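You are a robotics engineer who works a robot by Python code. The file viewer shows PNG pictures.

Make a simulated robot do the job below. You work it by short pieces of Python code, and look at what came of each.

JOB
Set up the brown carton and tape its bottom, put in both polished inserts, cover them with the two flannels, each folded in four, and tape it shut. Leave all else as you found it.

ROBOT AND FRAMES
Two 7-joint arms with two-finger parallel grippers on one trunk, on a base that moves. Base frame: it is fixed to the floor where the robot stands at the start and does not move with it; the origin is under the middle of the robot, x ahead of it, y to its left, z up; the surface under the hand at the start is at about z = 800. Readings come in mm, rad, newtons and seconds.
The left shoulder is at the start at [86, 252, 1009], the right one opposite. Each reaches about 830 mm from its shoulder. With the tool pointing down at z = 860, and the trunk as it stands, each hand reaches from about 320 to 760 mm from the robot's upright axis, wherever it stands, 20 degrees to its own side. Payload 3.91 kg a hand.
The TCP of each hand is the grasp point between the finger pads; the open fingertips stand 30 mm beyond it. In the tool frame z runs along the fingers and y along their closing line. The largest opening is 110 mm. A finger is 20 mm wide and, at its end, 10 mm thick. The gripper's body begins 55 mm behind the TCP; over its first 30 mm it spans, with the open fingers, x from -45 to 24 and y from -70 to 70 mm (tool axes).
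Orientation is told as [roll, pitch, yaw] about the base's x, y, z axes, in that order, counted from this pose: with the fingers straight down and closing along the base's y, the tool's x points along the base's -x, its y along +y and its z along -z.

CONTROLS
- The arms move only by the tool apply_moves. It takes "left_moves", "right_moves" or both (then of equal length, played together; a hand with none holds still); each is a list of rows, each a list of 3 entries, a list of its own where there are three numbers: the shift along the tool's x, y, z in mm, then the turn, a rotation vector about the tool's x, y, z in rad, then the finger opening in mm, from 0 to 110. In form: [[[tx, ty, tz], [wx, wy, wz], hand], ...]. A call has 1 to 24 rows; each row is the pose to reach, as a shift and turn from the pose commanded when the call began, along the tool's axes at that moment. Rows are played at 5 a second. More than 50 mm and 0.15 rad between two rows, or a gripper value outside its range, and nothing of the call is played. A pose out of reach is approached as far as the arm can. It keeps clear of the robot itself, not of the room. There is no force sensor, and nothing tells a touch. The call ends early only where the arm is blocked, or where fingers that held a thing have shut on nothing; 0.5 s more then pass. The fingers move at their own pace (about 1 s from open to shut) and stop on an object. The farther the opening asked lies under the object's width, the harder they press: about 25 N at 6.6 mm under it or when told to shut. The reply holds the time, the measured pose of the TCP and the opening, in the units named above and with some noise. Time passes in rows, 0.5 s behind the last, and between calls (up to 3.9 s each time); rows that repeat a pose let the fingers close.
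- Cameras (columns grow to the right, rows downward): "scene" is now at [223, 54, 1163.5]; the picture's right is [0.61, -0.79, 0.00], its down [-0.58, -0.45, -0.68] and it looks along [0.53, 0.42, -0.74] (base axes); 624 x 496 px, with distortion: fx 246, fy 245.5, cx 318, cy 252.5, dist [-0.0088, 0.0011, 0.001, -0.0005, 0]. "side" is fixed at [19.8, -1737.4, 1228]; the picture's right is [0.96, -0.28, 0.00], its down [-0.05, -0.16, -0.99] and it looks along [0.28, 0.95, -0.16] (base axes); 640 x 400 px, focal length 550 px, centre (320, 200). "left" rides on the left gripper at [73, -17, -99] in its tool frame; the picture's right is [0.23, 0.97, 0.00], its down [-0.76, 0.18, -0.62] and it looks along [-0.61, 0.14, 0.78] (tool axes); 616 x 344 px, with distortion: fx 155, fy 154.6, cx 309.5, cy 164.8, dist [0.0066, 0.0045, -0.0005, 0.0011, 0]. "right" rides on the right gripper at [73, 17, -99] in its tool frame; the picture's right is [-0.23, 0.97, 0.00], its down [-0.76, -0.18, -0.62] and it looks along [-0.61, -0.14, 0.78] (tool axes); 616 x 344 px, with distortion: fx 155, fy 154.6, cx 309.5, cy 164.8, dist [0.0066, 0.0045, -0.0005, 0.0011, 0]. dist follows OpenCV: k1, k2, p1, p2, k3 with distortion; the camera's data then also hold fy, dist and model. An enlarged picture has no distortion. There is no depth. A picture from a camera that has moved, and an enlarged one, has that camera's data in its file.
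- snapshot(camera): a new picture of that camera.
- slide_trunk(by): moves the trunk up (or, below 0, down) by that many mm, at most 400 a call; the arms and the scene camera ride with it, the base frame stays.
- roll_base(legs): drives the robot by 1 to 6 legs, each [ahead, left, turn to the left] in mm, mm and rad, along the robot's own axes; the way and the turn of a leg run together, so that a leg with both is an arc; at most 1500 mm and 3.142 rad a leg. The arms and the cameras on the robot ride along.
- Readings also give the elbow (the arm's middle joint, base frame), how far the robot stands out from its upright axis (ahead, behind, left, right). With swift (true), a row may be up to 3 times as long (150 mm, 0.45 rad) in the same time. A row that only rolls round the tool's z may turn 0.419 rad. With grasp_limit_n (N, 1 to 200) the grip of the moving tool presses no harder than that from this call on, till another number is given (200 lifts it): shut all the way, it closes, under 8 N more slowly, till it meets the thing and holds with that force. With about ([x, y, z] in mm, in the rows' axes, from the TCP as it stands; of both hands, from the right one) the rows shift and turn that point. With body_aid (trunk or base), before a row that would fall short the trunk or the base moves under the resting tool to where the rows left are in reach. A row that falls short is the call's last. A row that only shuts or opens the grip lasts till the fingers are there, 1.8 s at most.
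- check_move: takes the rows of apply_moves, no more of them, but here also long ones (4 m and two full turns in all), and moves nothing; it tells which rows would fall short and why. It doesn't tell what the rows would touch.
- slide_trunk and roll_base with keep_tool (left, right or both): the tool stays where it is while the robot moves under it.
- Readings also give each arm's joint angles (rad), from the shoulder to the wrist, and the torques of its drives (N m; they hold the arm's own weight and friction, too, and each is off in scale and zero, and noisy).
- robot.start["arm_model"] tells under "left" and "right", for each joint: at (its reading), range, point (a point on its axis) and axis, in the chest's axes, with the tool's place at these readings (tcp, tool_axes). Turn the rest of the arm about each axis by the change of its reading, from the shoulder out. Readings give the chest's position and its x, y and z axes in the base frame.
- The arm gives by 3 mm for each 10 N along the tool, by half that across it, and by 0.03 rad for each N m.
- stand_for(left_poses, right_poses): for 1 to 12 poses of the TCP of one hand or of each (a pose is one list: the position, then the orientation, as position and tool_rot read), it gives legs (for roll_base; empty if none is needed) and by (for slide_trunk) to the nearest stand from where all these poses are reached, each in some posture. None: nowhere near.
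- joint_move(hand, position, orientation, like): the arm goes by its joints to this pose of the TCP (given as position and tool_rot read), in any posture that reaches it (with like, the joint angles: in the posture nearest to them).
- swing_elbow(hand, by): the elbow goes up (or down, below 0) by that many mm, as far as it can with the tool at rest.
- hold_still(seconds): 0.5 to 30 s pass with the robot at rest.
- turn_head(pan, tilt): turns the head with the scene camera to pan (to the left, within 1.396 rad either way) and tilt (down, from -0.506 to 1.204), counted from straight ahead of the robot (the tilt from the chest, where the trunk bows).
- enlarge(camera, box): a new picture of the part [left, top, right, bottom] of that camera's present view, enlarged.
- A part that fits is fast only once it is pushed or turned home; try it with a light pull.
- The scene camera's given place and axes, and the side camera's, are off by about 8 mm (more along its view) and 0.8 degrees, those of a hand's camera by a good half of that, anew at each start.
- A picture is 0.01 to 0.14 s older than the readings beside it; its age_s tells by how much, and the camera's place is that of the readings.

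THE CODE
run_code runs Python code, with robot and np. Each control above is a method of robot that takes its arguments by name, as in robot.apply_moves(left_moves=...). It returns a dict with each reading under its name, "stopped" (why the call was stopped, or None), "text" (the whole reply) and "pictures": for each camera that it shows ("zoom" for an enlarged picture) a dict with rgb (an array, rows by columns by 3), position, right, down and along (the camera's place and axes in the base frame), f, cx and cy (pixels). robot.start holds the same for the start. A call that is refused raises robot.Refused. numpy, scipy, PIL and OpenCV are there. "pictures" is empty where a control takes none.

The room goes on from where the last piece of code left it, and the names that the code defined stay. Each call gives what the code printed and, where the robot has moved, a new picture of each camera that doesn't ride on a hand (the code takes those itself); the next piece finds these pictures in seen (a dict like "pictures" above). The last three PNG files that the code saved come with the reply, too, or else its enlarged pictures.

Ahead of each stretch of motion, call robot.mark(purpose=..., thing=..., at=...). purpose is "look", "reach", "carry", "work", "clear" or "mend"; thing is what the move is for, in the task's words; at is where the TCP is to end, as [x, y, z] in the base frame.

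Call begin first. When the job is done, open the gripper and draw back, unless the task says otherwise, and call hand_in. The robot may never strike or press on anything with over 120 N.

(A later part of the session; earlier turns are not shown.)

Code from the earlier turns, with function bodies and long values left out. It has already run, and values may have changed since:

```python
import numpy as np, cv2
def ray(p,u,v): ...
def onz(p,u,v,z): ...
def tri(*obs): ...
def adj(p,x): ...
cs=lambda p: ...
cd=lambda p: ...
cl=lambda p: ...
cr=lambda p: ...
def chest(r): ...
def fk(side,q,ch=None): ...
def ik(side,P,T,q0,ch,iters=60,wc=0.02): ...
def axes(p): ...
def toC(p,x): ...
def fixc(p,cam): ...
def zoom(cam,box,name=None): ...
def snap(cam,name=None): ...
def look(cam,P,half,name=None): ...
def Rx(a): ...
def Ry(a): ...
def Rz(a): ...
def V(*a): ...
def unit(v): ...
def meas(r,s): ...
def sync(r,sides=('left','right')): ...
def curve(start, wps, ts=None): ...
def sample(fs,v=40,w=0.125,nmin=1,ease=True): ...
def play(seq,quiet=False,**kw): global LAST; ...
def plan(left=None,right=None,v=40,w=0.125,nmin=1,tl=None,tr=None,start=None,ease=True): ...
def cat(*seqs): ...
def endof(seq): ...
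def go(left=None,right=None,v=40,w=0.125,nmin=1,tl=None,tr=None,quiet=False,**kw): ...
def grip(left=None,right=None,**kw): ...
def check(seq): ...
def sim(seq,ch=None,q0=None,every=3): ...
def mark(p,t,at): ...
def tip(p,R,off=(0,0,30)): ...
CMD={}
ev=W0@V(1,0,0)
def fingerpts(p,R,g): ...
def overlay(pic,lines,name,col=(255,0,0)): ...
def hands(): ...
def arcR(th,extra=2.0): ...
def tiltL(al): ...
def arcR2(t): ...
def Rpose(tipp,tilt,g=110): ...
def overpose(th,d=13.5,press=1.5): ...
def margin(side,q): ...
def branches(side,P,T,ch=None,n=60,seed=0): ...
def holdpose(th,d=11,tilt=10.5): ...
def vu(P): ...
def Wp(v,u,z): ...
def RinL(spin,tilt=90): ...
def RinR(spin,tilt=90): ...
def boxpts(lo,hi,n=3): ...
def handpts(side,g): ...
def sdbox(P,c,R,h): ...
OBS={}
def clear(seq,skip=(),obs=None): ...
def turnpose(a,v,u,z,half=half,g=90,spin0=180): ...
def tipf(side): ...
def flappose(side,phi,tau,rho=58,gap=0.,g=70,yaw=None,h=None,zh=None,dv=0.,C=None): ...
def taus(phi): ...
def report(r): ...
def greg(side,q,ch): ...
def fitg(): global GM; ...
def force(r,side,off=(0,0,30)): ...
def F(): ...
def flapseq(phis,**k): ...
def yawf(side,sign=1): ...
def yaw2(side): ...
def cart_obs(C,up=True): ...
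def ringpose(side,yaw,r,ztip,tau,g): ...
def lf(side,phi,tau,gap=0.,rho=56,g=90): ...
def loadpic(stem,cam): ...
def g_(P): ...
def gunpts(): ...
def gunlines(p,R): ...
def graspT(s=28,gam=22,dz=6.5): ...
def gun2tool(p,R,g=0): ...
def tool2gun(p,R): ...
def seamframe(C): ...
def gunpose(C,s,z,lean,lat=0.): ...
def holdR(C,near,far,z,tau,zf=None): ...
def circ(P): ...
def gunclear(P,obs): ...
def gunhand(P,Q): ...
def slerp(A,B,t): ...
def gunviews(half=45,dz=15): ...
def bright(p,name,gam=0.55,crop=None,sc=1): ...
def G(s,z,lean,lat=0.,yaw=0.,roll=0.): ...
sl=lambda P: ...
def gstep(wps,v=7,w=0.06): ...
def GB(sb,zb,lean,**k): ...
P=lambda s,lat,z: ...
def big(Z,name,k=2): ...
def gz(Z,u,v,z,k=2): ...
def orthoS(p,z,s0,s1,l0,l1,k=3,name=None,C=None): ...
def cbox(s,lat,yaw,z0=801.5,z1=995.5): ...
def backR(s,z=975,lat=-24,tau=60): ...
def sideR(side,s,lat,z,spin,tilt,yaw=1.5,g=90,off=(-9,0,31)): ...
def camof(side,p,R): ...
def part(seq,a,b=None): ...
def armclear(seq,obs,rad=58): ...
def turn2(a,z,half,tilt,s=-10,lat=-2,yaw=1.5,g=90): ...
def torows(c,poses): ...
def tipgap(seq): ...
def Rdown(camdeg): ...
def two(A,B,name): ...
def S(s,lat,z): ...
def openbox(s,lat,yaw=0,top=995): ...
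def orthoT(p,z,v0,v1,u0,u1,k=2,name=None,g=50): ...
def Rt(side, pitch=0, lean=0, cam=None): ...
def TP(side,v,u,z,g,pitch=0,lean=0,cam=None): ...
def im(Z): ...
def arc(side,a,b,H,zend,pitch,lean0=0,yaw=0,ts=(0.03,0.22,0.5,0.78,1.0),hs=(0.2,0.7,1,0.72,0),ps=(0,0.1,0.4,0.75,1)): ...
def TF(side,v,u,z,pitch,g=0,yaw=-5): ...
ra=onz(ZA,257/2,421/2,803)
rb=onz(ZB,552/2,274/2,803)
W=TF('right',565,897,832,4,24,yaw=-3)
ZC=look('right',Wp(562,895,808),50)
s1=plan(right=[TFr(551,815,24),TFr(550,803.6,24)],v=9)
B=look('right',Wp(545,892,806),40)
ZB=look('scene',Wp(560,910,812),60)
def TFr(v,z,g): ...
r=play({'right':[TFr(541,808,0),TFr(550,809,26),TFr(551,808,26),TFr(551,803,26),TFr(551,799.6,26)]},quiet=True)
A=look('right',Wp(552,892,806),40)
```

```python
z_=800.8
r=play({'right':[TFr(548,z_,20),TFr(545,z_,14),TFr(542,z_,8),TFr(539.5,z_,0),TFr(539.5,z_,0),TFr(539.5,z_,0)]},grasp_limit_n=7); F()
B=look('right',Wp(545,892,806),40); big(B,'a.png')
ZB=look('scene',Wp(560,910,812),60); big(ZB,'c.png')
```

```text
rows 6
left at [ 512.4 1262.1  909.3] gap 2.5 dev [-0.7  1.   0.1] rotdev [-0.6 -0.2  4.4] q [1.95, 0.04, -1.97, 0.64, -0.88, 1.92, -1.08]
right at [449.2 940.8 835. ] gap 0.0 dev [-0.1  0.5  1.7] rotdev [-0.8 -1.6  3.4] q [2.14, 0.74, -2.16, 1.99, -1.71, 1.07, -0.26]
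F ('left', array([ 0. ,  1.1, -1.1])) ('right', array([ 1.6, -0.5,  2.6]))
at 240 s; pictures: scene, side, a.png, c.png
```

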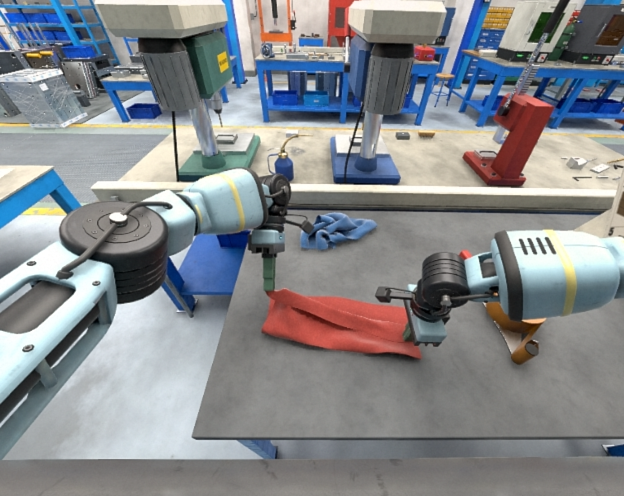

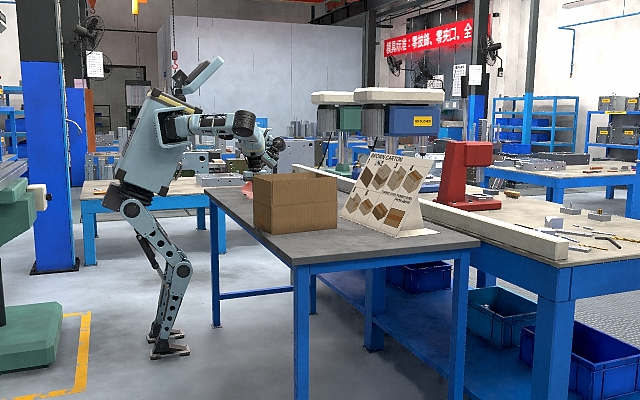

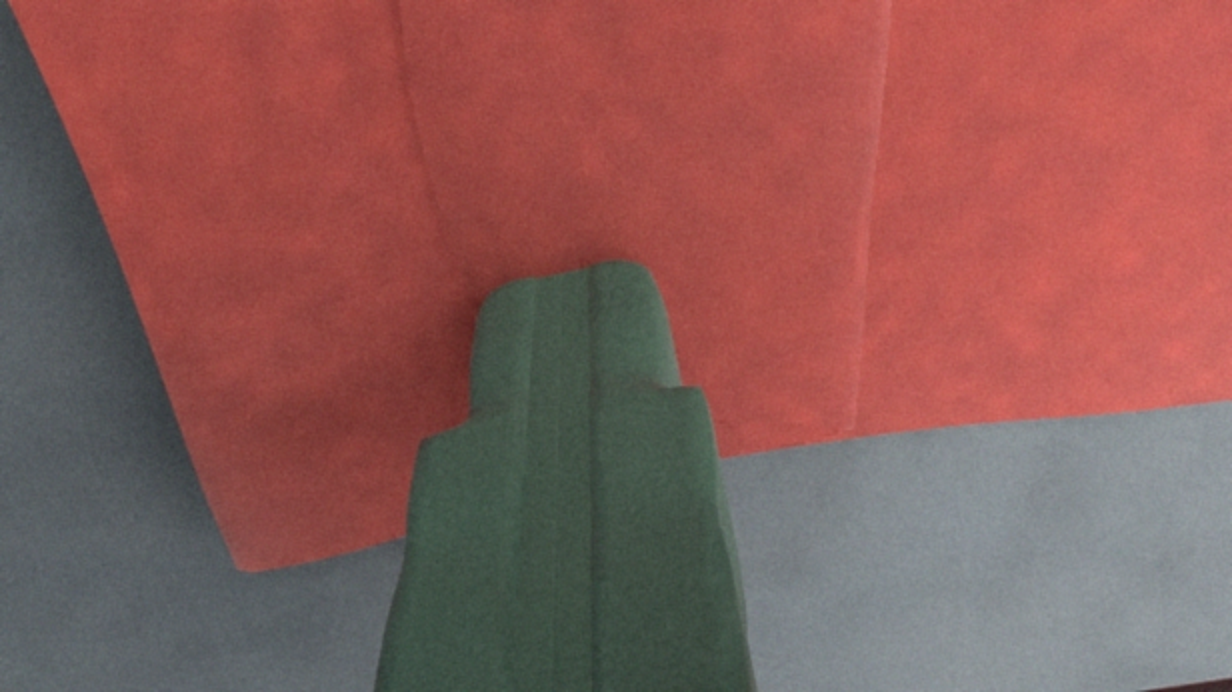

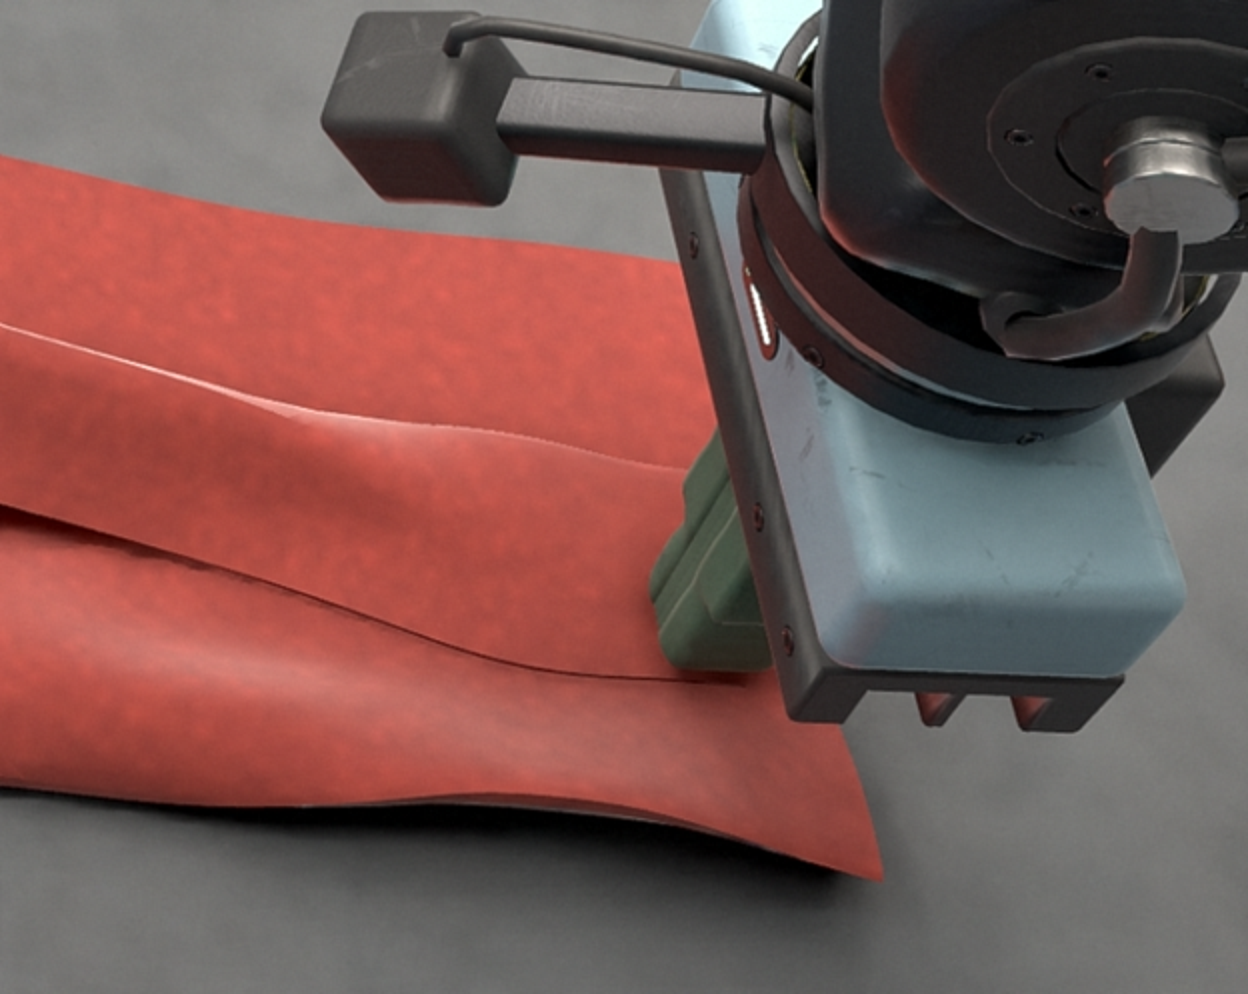

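```python
Wr=TF('right',539.5,892,799.3,1,0,yaw=-3)
W=TF('left',606,1216,893,-42,0,yaw=-5)
mark('mend','pink flannel: pull the edge taut',W[0])
r=play({'right':[Wr]*3,'left':plan(left=[W],nmin=3)['left']}); F()
big(look('scene',Wp(570,1055,830),170),'a.png')
big(look('side',Wp(560,1055,840),80),'b.png')
```

```text
rows 3
left at [ 505.2 1271.4  917. ] gap 2.5 dev [-0.9 -0.1 -0.2] rotdev [-2.6 -0.2  3.4] q [1.98, 0.11, -1.96, 0.76, -0.87, 1.89, -1.03]
right at [448.7 940.8 834.8] gap 0.0 dev [-0.6  0.5  3. ] rotdev [ 1.3 -3.5  5.4] q [2.14, 0.74, -2.16, 1.99, -1.72, 1.07, -0.26]
F ('left', array([-0.9, -0.5, -2.2])) ('right', array([0.6, 0.3, 6.3]))
at 241 s; pictures: scene, side, a.png, b.png
```

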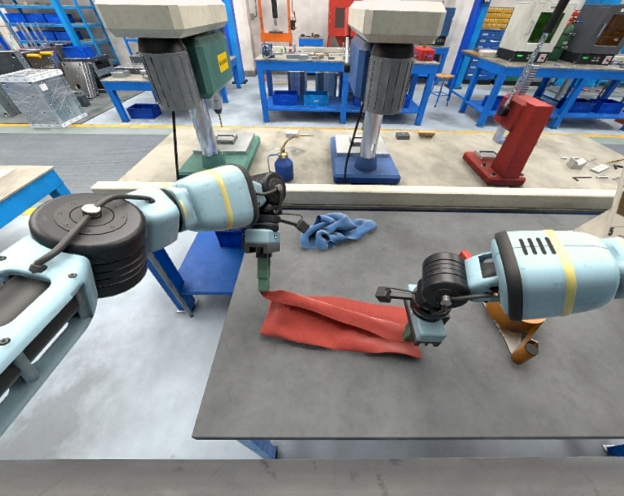

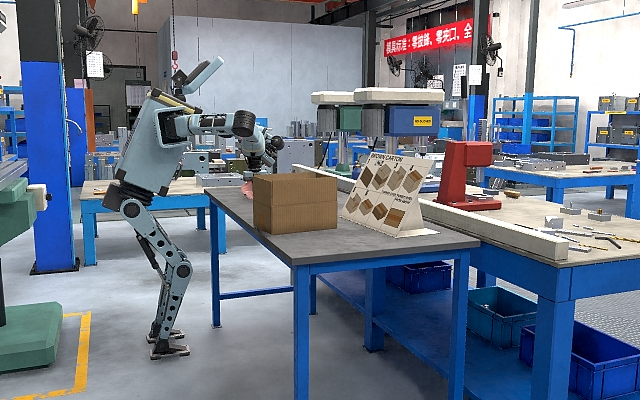

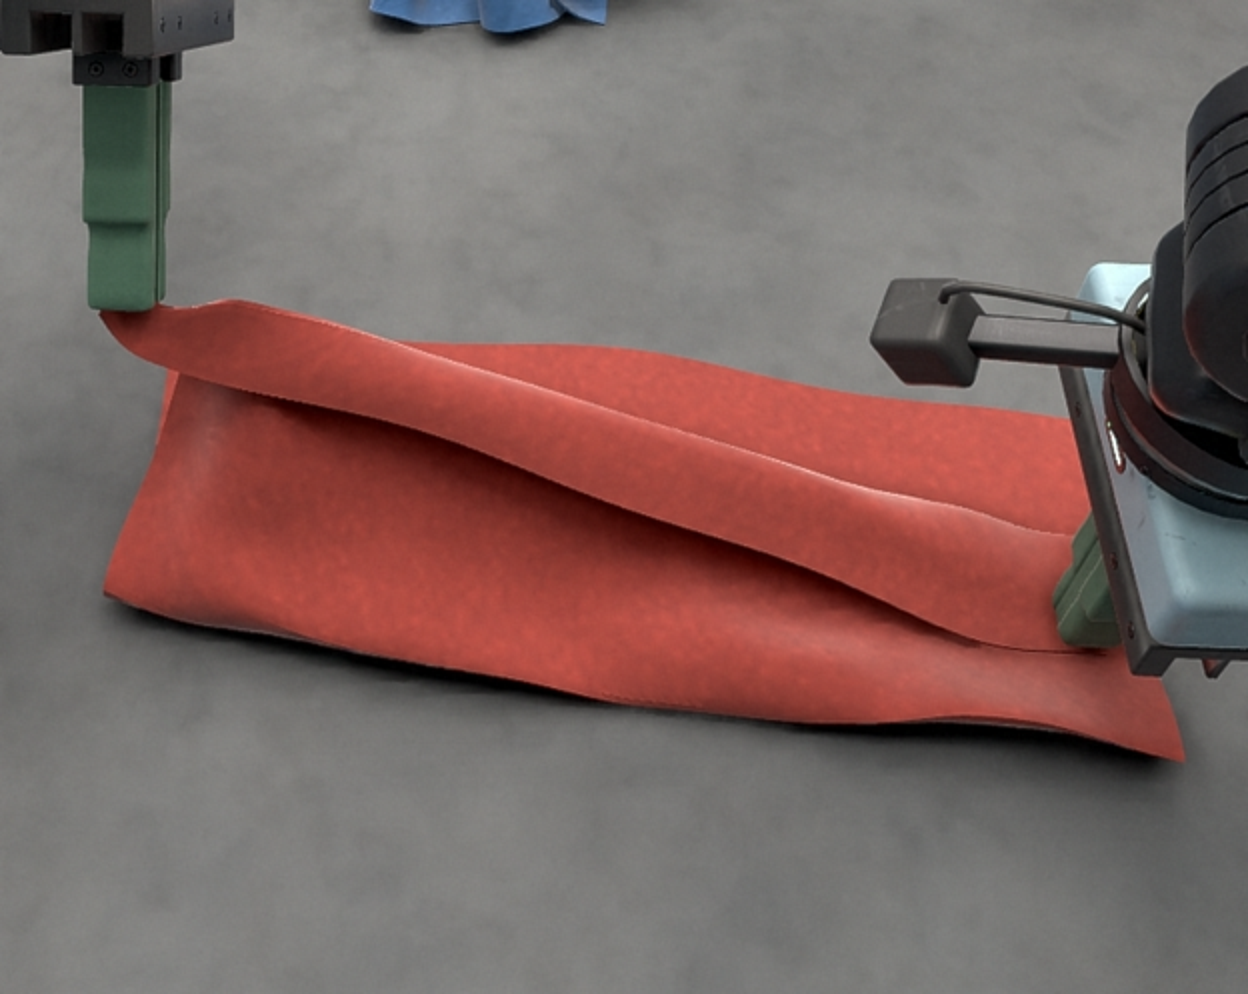

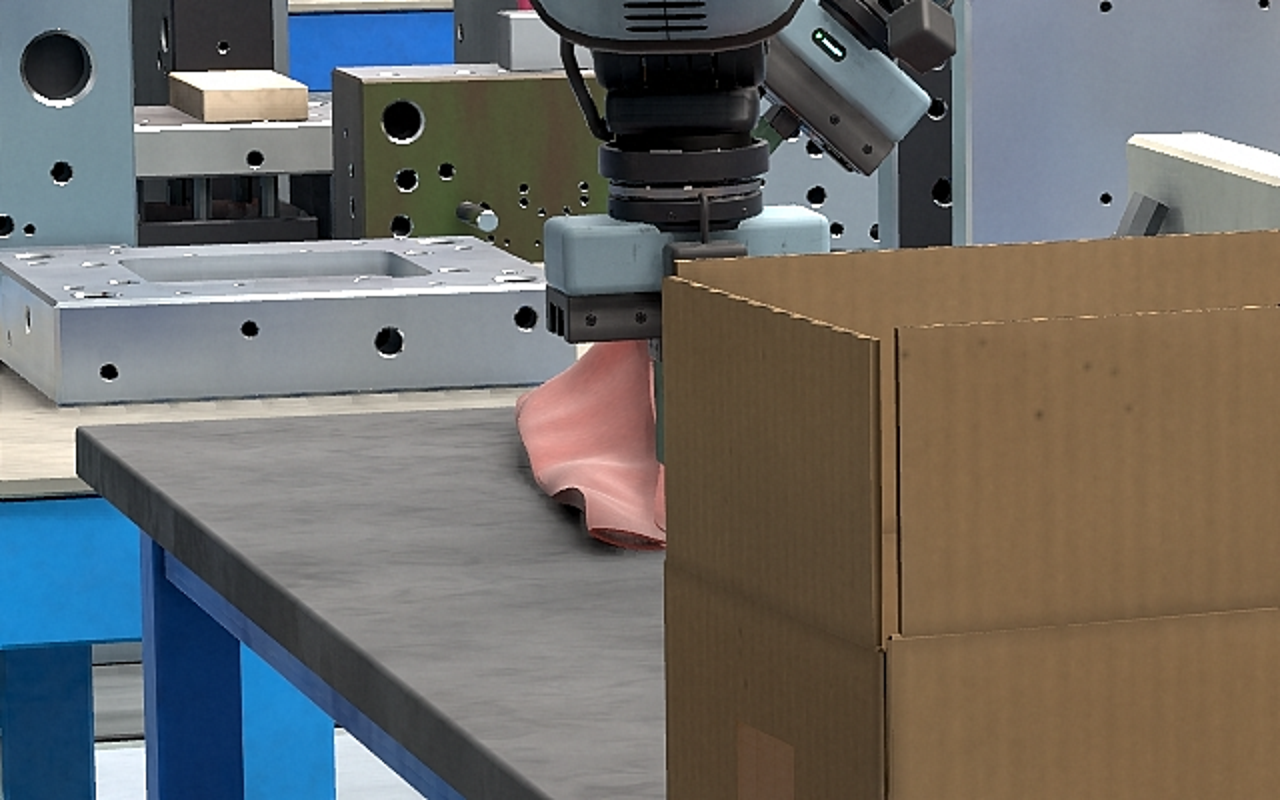

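```python
W=TF('left',606,1227,905,-42,0,yaw=-5)
r=play({'right':[Wr]*3,'left':plan(left=[W],nmin=3)['left']}); F()
big(look('scene',Wp(570,1055,830),170),'a.png')
A=look('left',Wp(590,1195,870),100); B=look('right',Wp(550,920,812),100); two(im(A),im(B),'c.png')
```

```text
rows 3
left at [ 504.1 1281.7  929. ] gap 2.5 dev [-0.9 -0.7 -0.2] rotdev [-6.6 -1.4  5.5] q [2.0, 0.15, -1.96, 0.8, -0.87, 1.9, -1.02]
right at [449.1 942.2 834.9] gap 0.0 dev [-0.2  1.9  3.1] rotdev [ 6.4 -5.3  7.4] q [2.13, 0.74, -2.16, 2.0, -1.72, 1.06, -0.26]
F ('left', array([-0.5, -4. , -2.6])) ('right', array([1.2, 3.8, 4.5]))
at 242 s; pictures: scene, side, a.png, c.png
```

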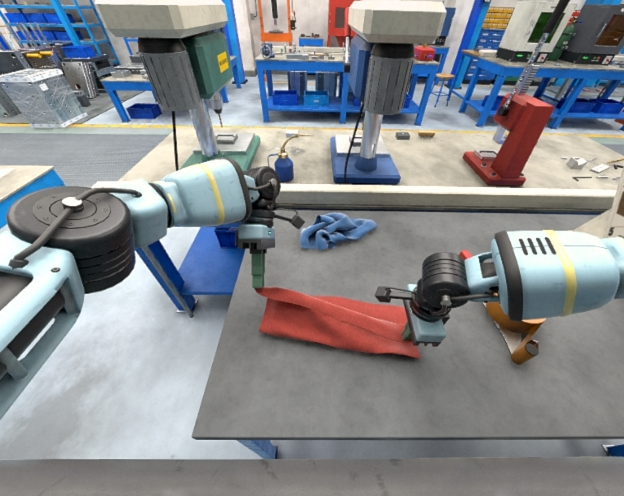

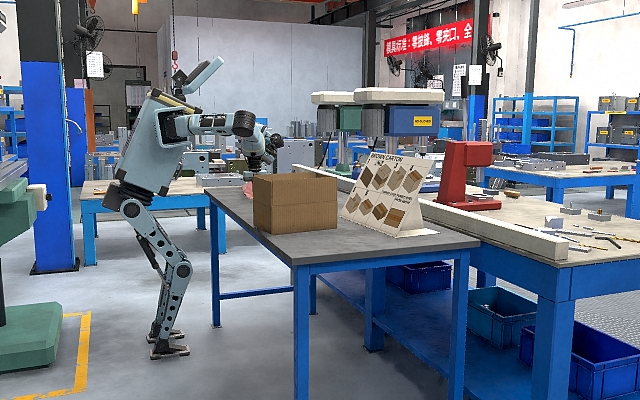

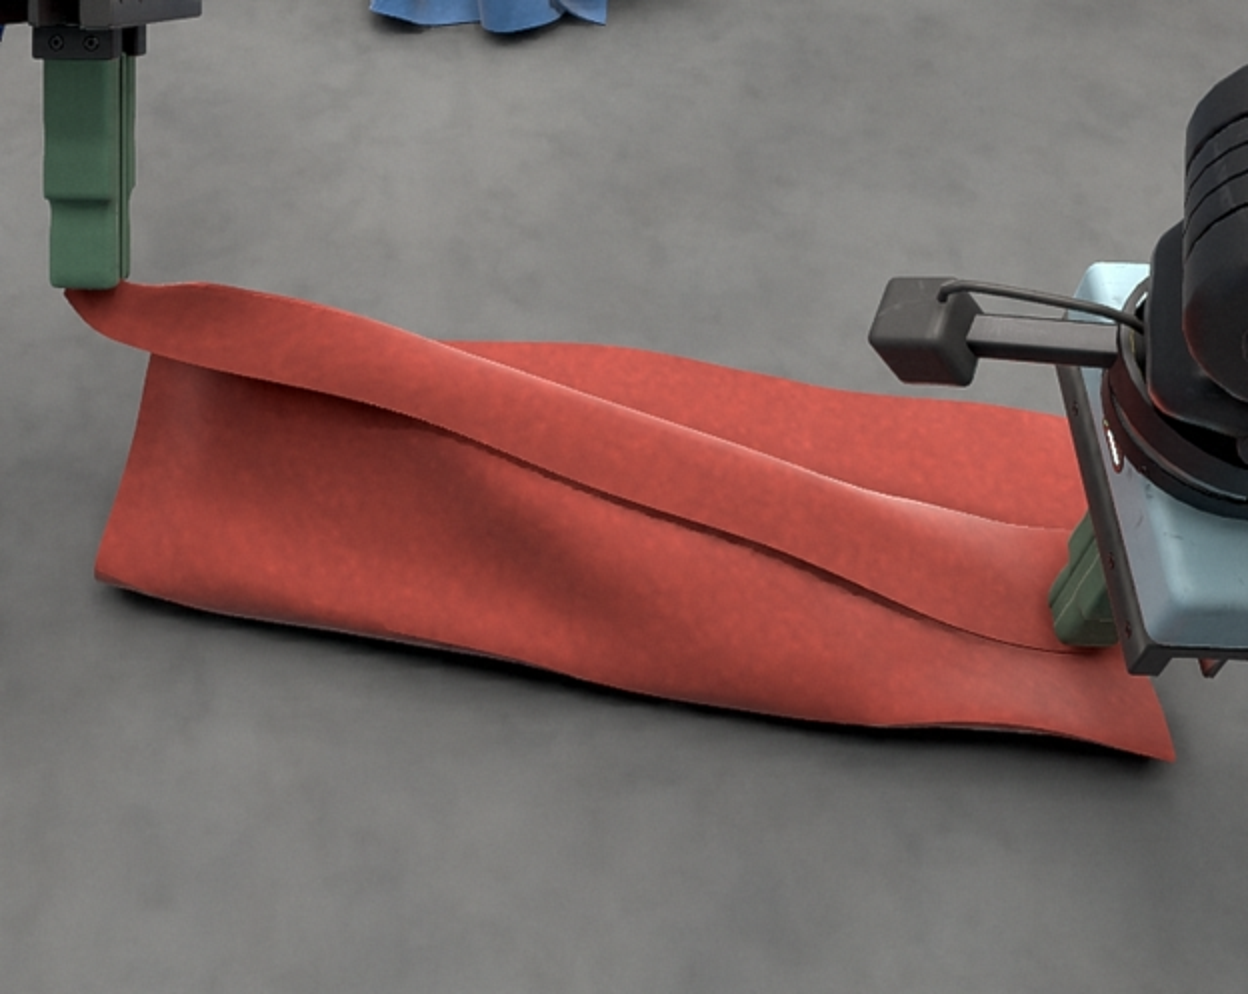

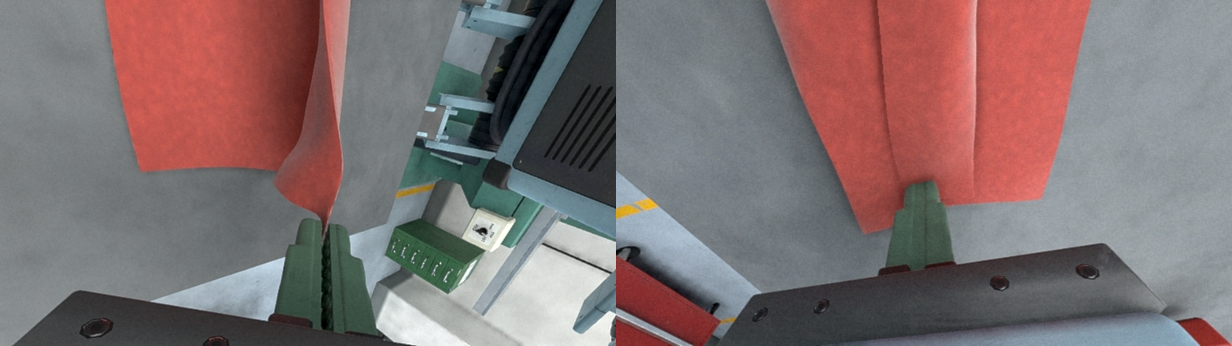

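```python
Wl=TF('left',592,1208,908,-42,0,yaw=-5)
RW=[TF('right',538,892,815,3,0,yaw=-3),TF('right',522,925,842,22,20,yaw=-6),TF('right',512,965,835,40,30,yaw=-10)]
seq=cat({'left':plan(left=[TF('left',604,1212,897,-42,0,yaw=-5)],nmin=2)['left']})
s2=plan(left=[Wl],right=RW,v=20,w=0.13,start=endof(seq)); seq=cat(seq,s2)
clear(seq,obs={'table':OBS['table']}); check(seq)
mark('mend','pink flannel: take the hem by its edge',RW[-1][0])
r=play(seq)
ZB=look('scene',Wp(570,1055,830),170); big(ZB,'a.png')
ZC=look('right',Wp(555,975,815),80); big(ZC,'b.png'); ZA=snap('left'); big(ZA,'c.png')
print(vu(ZC['position']),vu(ZA['position']))
```

```text
left {}
right {'table/f': (0, 0)}
hand-hand 134 1
left 9 every row is in reach
right 9 every row is in reach
rows 9
left at [ 492.9 1263.3  932.1] gap 2.5 dev [-0.   1.2 -0.1] rotdev [-2.6 -0.2  3.4] q [2.03, 0.15, -1.97, 0.89, -0.83, 1.85, -0.96]
right at [ 393.7 1008.4  859.7] gap 28.8 dev [-0.9  0.1 -0.2] rotdev [ 1.2  1.5 -4.5] q [1.99, 0.55, -2.19, 2.43, -2.71, 1.52, 0.74]
[ 450.3 1033.7  954.7] [ 688.7 1140.4  997.5]
at 244 s; pictures: scene, side, a.png, b.png, c.png
```

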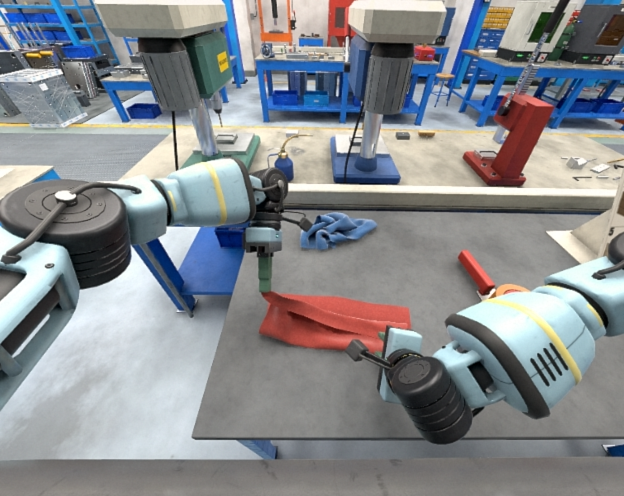

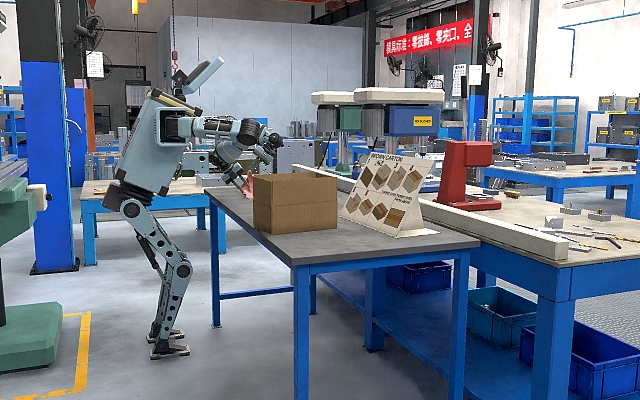

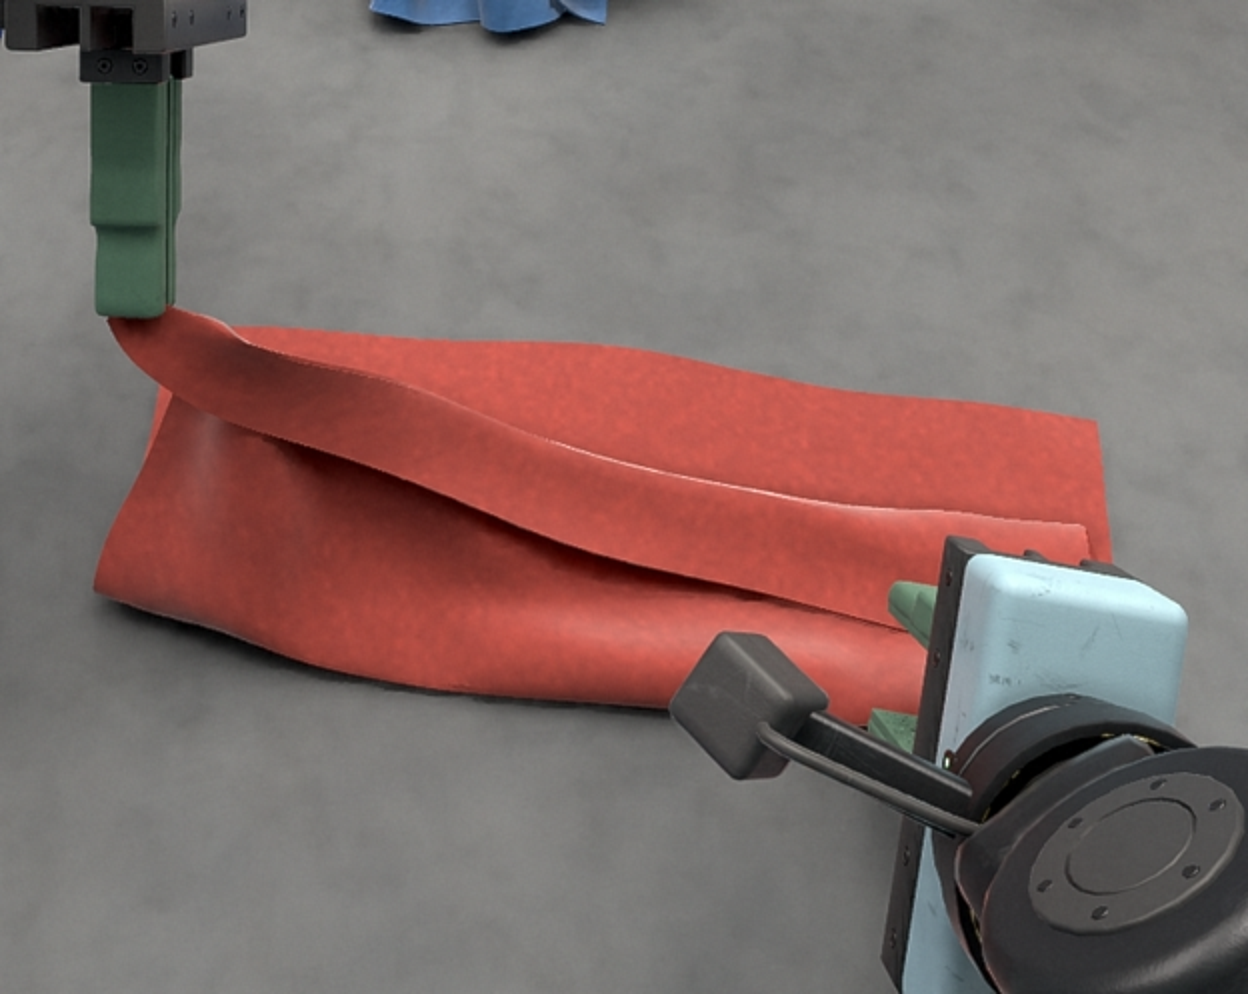

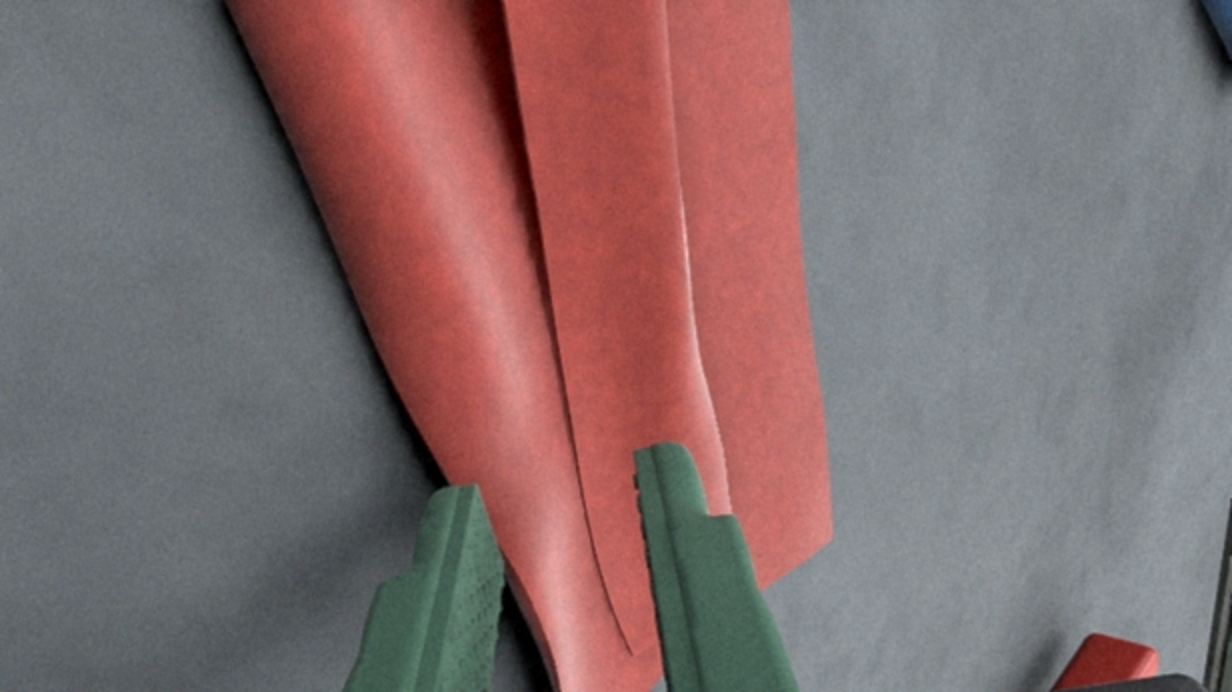

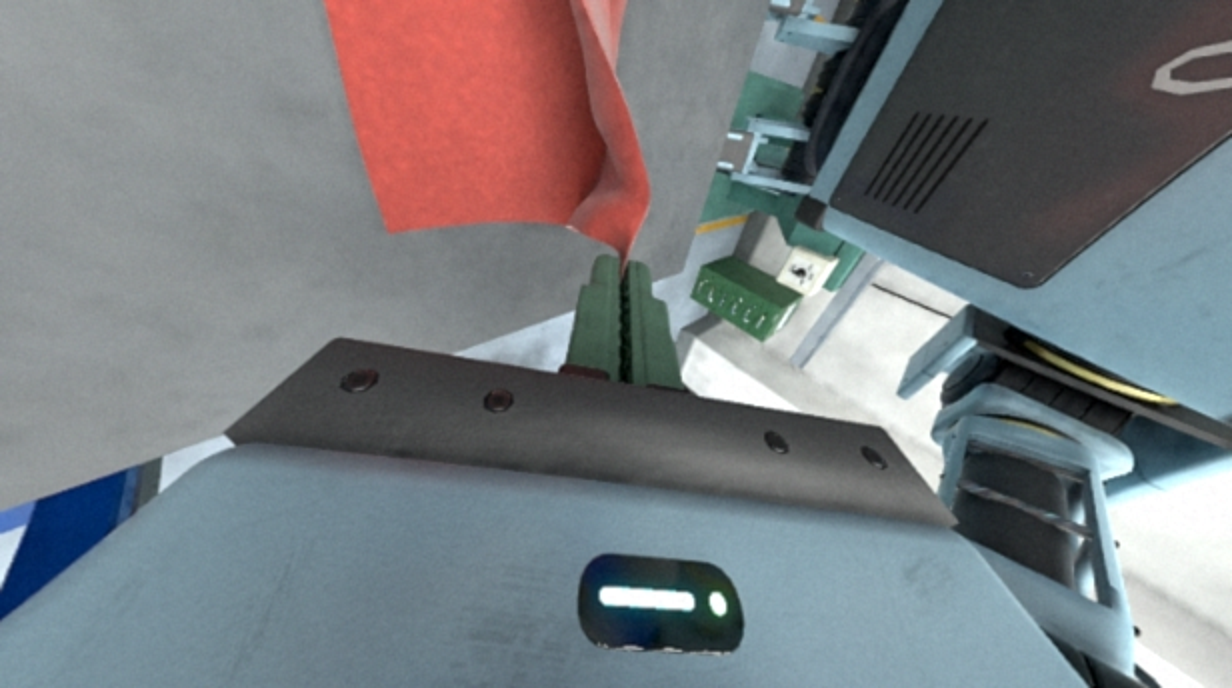

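```python
ZB2=dict(ZB); ZB2['position']=np.array(ZB['position'])+(ra-rb)
ZA2=zoom('left',[240,0,380,140]); big(ZA2,'a.png')
ZS=look('side',Wp(570,1130,850),70); big(ZS,'b.png')
# rays of hem edge and crest from the scene camera, at several heights
for nm,pts_ in [('edge',[(265,435),(350,462),(440,492),(540,535),(620,562),(750,590)]),('crest',[(260,347),(350,368),(440,397),(540,437),(620,462),(750,490)]),('fold',[(95,588),(200,620),(320,665),(450,690),(620,700)])]:
    for b in pts_: print(nm,b,[np.round(vu(onz(ZB2,b[0]/2,b[1]/2,z))[:2]).tolist() for z in (810,830,850,870,890)])
```

```text
edge (265, 435) [[609.0, 1177.0], [597.0, 1174.0], [585.0, 1172.0], [573.0, 1169.0], [561.0, 1166.0]]
edge (350, 462) [[598.0, 1145.0], [586.0, 1144.0], [575.0, 1142.0], [563.0, 1141.0], [551.0, 1139.0]]
edge (440, 492) [[586.0, 1113.0], [575.0, 1112.0], [563.0, 1112.0], [552.0, 1111.0], [541.0, 1111.0]]
edge (540, 535) [[569.0, 1077.0], [559.0, 1078.0], [548.0, 1079.0], [537.0, 1080.0], [527.0, 1081.0]]
edge (620, 562) [[559.0, 1050.0], [549.0, 1052.0], [539.0, 1054.0], [528.0, 1056.0], [518.0, 1058.0]]
edge (750, 590) [[549.0, 1006.0], [539.0, 1009.0], [529.0, 1013.0], [519.0, 1017.0], [509.0, 1020.0]]
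crest (260, 347) [[647.0, 1183.0], [634.0, 1180.0], [620.0, 1177.0], [607.0, 1174.0], [593.0, 1171.0]]
crest (350, 368) [[638.0, 1148.0], [625.0, 1146.0], [612.0, 1144.0], [598.0, 1143.0], [585.0, 1141.0]]
crest (440, 397) [[625.0, 1113.0], [613.0, 1113.0], [600.0, 1112.0], [587.0, 1112.0], [574.0, 1112.0]]
crest (540, 437) [[608.0, 1076.0], [596.0, 1077.0], [584.0, 1078.0], [572.0, 1079.0], [560.0, 1080.0]]
crest (620, 462) [[598.0, 1047.0], [586.0, 1049.0], [575.0, 1051.0], [563.0, 1054.0], [551.0, 1056.0]]
crest (750, 490) [[587.0, 1001.0], [576.0, 1005.0], [564.0, 1009.0], [553.0, 1013.0], [542.0, 1017.0]]
fold (95, 588) [[549.0, 1230.0], [539.0, 1225.0], [530.0, 1220.0], [520.0, 1215.0], [510.0, 1211.0]]
fold (200, 620) [[538.0, 1193.0], [529.0, 1189.0], [519.0, 1186.0], [510.0, 1182.0], [500.0, 1179.0]]
fold (320, 665) [[522.0, 1151.0], [514.0, 1149.0], [505.0, 1147.0], [496.0, 1146.0], [487.0, 1144.0]]
fold (450, 690) [[514.0, 1108.0], [506.0, 1108.0], [497.0, 1108.0], [488.0, 1107.0], [480.0, 1107.0]]
fold (620, 700) [[511.0, 1053.0], [502.0, 1054.0], [494.0, 1056.0], [486.0, 1058.0], [477.0, 1060.0]]
at 244 s; pictures: a.png, b.png
```

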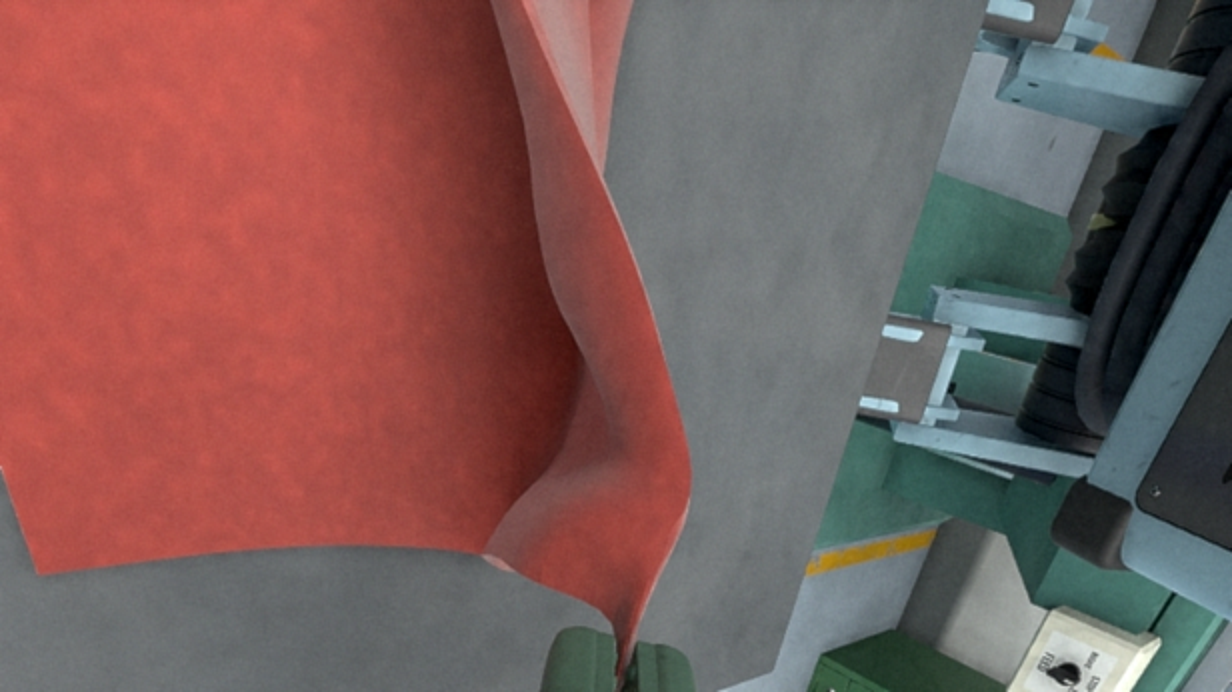

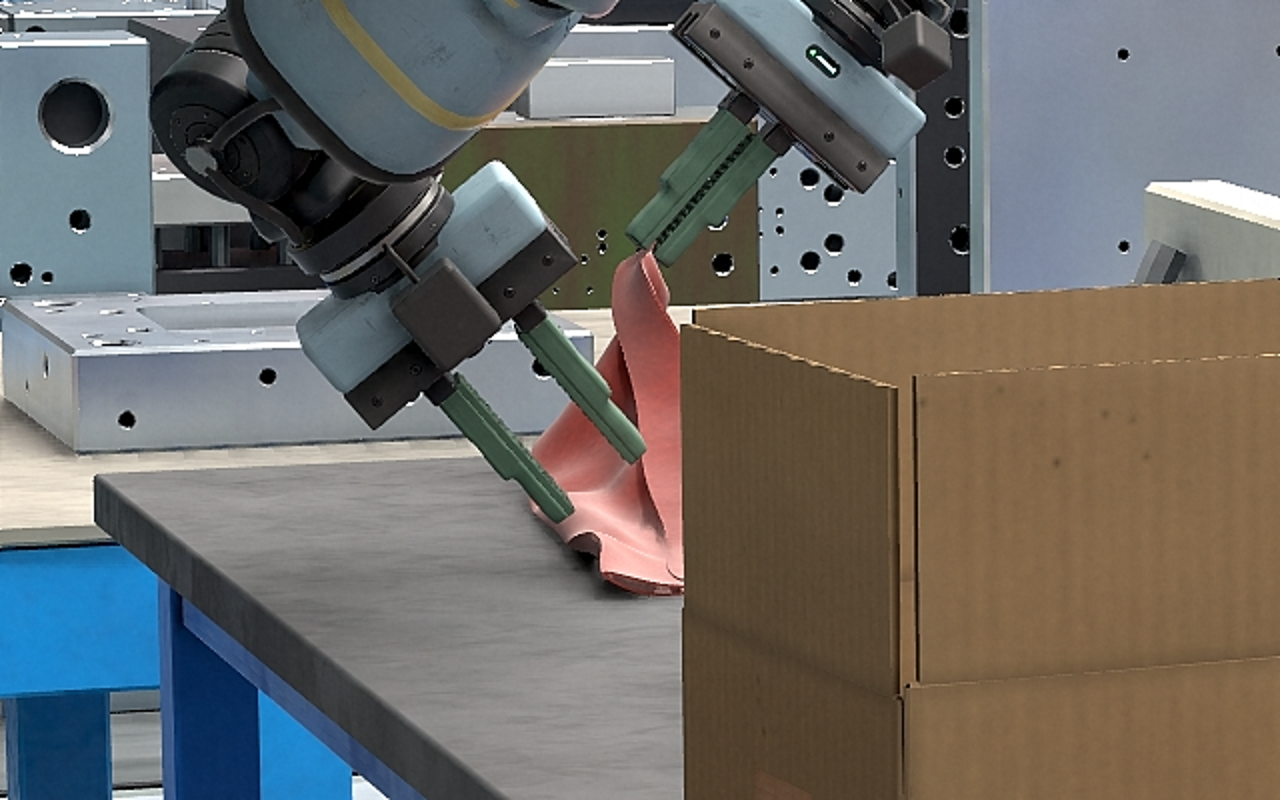

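```python
def polyint(P,n=12):
    P=np.array(P,float); return np.concatenate([np.linspace(a,b,n,endpoint=False) for a,b in zip(P,P[1:])]+[P[-1:]])
def tricurve(ZA,PA,ZB,PB,k=2):
    out=[]; QB=polyint(PB,25)/k; rb_=[ray(ZB,*b) for b in QB]
    for a in np.array(PA)/k:
        o1,d1=ray(ZA,*a); dist=[abs((o2-o1)@unit(np.cross(d1,d2))) for o2,d2 in rb_]; j=int(np.argmin(dist))
        X,res=tri((ZA,*a),(ZB,*QB[j])); print(np.round(vu(X)),round(dist[j],1)); out.append(X)
    return out
print('edge'); tricurve(ZA2,[(525,0),(570,110),(605,185),(645,290),(690,470)],ZB2,[(110,320),(160,390),(265,435),(350,462),(440,492),(540,535),(620,562),(750,590)])
print('crest'); tricurve(ZA2,[(493,0),(520,110),(535,220),(555,300)],ZB2,[(230,330),(260,347),(350,368),(440,397),(540,437),(620,462),(750,490)]);
```

```text
edge
[ 571. 1114.  839.] 0.0
[ 568. 1128.  851.] 0.6
[ 567. 1138.  861.] 0.2
[ 565. 1151.  873.] 0.1
[ 565. 1178.  893.] 0.0
crest
[ 594. 1120.  863.] 0.2
[ 594. 1131.  871.] 0.1
[ 595. 1144.  877.] 0.5
[ 594. 1153.  882.] 0.0
at 244 s; pictures: none, as the robot has not moved
```

```python
def NF(v,u,z,pitch,g,yaw=-8,side='right'):
    R=Rt(side,pitch,0,(90 if side=='right' else -90)+yaw); y=R[:,1] if R[:,1]@ev>0 else -R[:,1]
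    return [tip(Wp(v,u,z)+y*g/2,R,(0,0,32.5)),R,g]
RW=[NF(505,1040,845,52,55),NF(522,1108,836,60,70),NF(555,1108,819,60,70),NF(590,1108,814,60,70)]
seq=plan(right=RW,v=22,w=0.13); seq['left']=[CMD['left']]*len(seq['right'])
clear(seq,obs={'table':OBS['table']}); check(seq); sim({'right':seq['right']},every=2)
```

```text
right {'table/f': (4, 10), 'table/body': (23, 10)}
left {}
hand-hand 65 10
right 11 every row is in reach
left 11 every row is in reach
right 0 p [ 394. 1020.  867.] err 0 0.00 [1.96, 0.52, -2.15, 2.43, -2.73, 1.59, 0.72] elbow [ 390.  750. 1126.] wrist [ 267. 1007. 1007.]
right 2 p [ 393. 1060.  884.] err 0 0.00 [1.93, 0.36, -2.11, 2.39, -2.76, 1.75, 0.75] elbow [ 403.  801. 1117.] wrist [ 250. 1046. 1008.]
right 4 p [ 393. 1103.  886.] err 0 0.00 [1.93, 0.18, -2.12, 2.29, -2.77, 1.83, 0.82] elbow [ 409.  860. 1114.] wrist [ 238. 1088.  995.]
right 6 p [ 400. 1146.  883.] err 0 0.00 [1.94, 0.02, -2.15, 2.15, -2.76, 1.85, 0.87] elbow [ 405.  914. 1118.] wrist [ 236. 1130.  978.]
right 8 p [ 439. 1151.  864.] err 0 0.00 [1.97, 0.03, -2.2, 2.03, -2.77, 1.7, 0.87] elbow [ 407.  911. 1125.] wrist [ 275. 1135.  959.]
right 10 p [ 469. 1154.  860.] err 0 0.00 [1.98, 0.05, -2.21, 1.95, -2.77, 1.6, 0.84] elbow [ 408.  905. 1129.] wrist [ 305. 1138.  955.]
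at 244 s; pictures: scene, side
```

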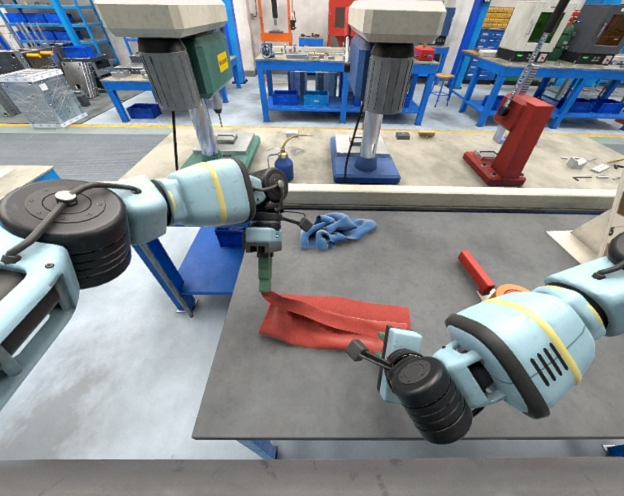

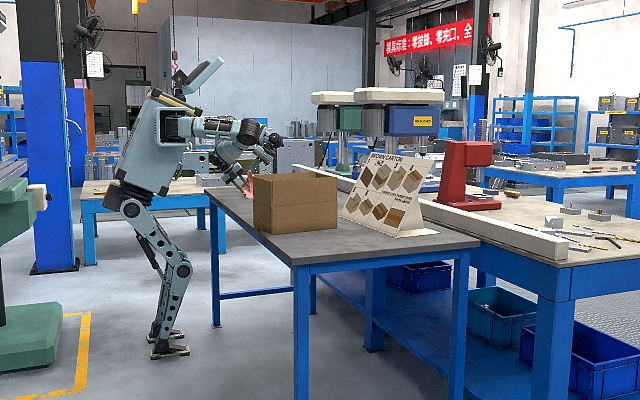

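```python
r=play(seq)
ZC=look('right',Wp(580,1105,835),70); big(ZC,'b.png'); ZA2=zoom('left',[220,0,400,160]); big(ZA2,'a.png')
ZS=look('side',Wp(570,1130,850),70); big(ZS,'c.png')
```

```text
rows 11
left at [ 492.9 1263.4  931.9] gap 2.5 dev [-0.   1.3 -0.3] rotdev [-0.6 -0.2  3.4] q [2.03, 0.15, -1.97, 0.89, -0.83, 1.85, -0.96]
right at [ 468.7 1154.2  860.3] gap 69.8 dev [-0.1 -0.2  0. ] rotdev [-0.8  0.9 -1.7] q [2.05, -0.01, -2.28, 1.95, -2.71, 1.57, 0.93]
at 247 s; pictures: scene, side, b.png, a.png, c.png
```

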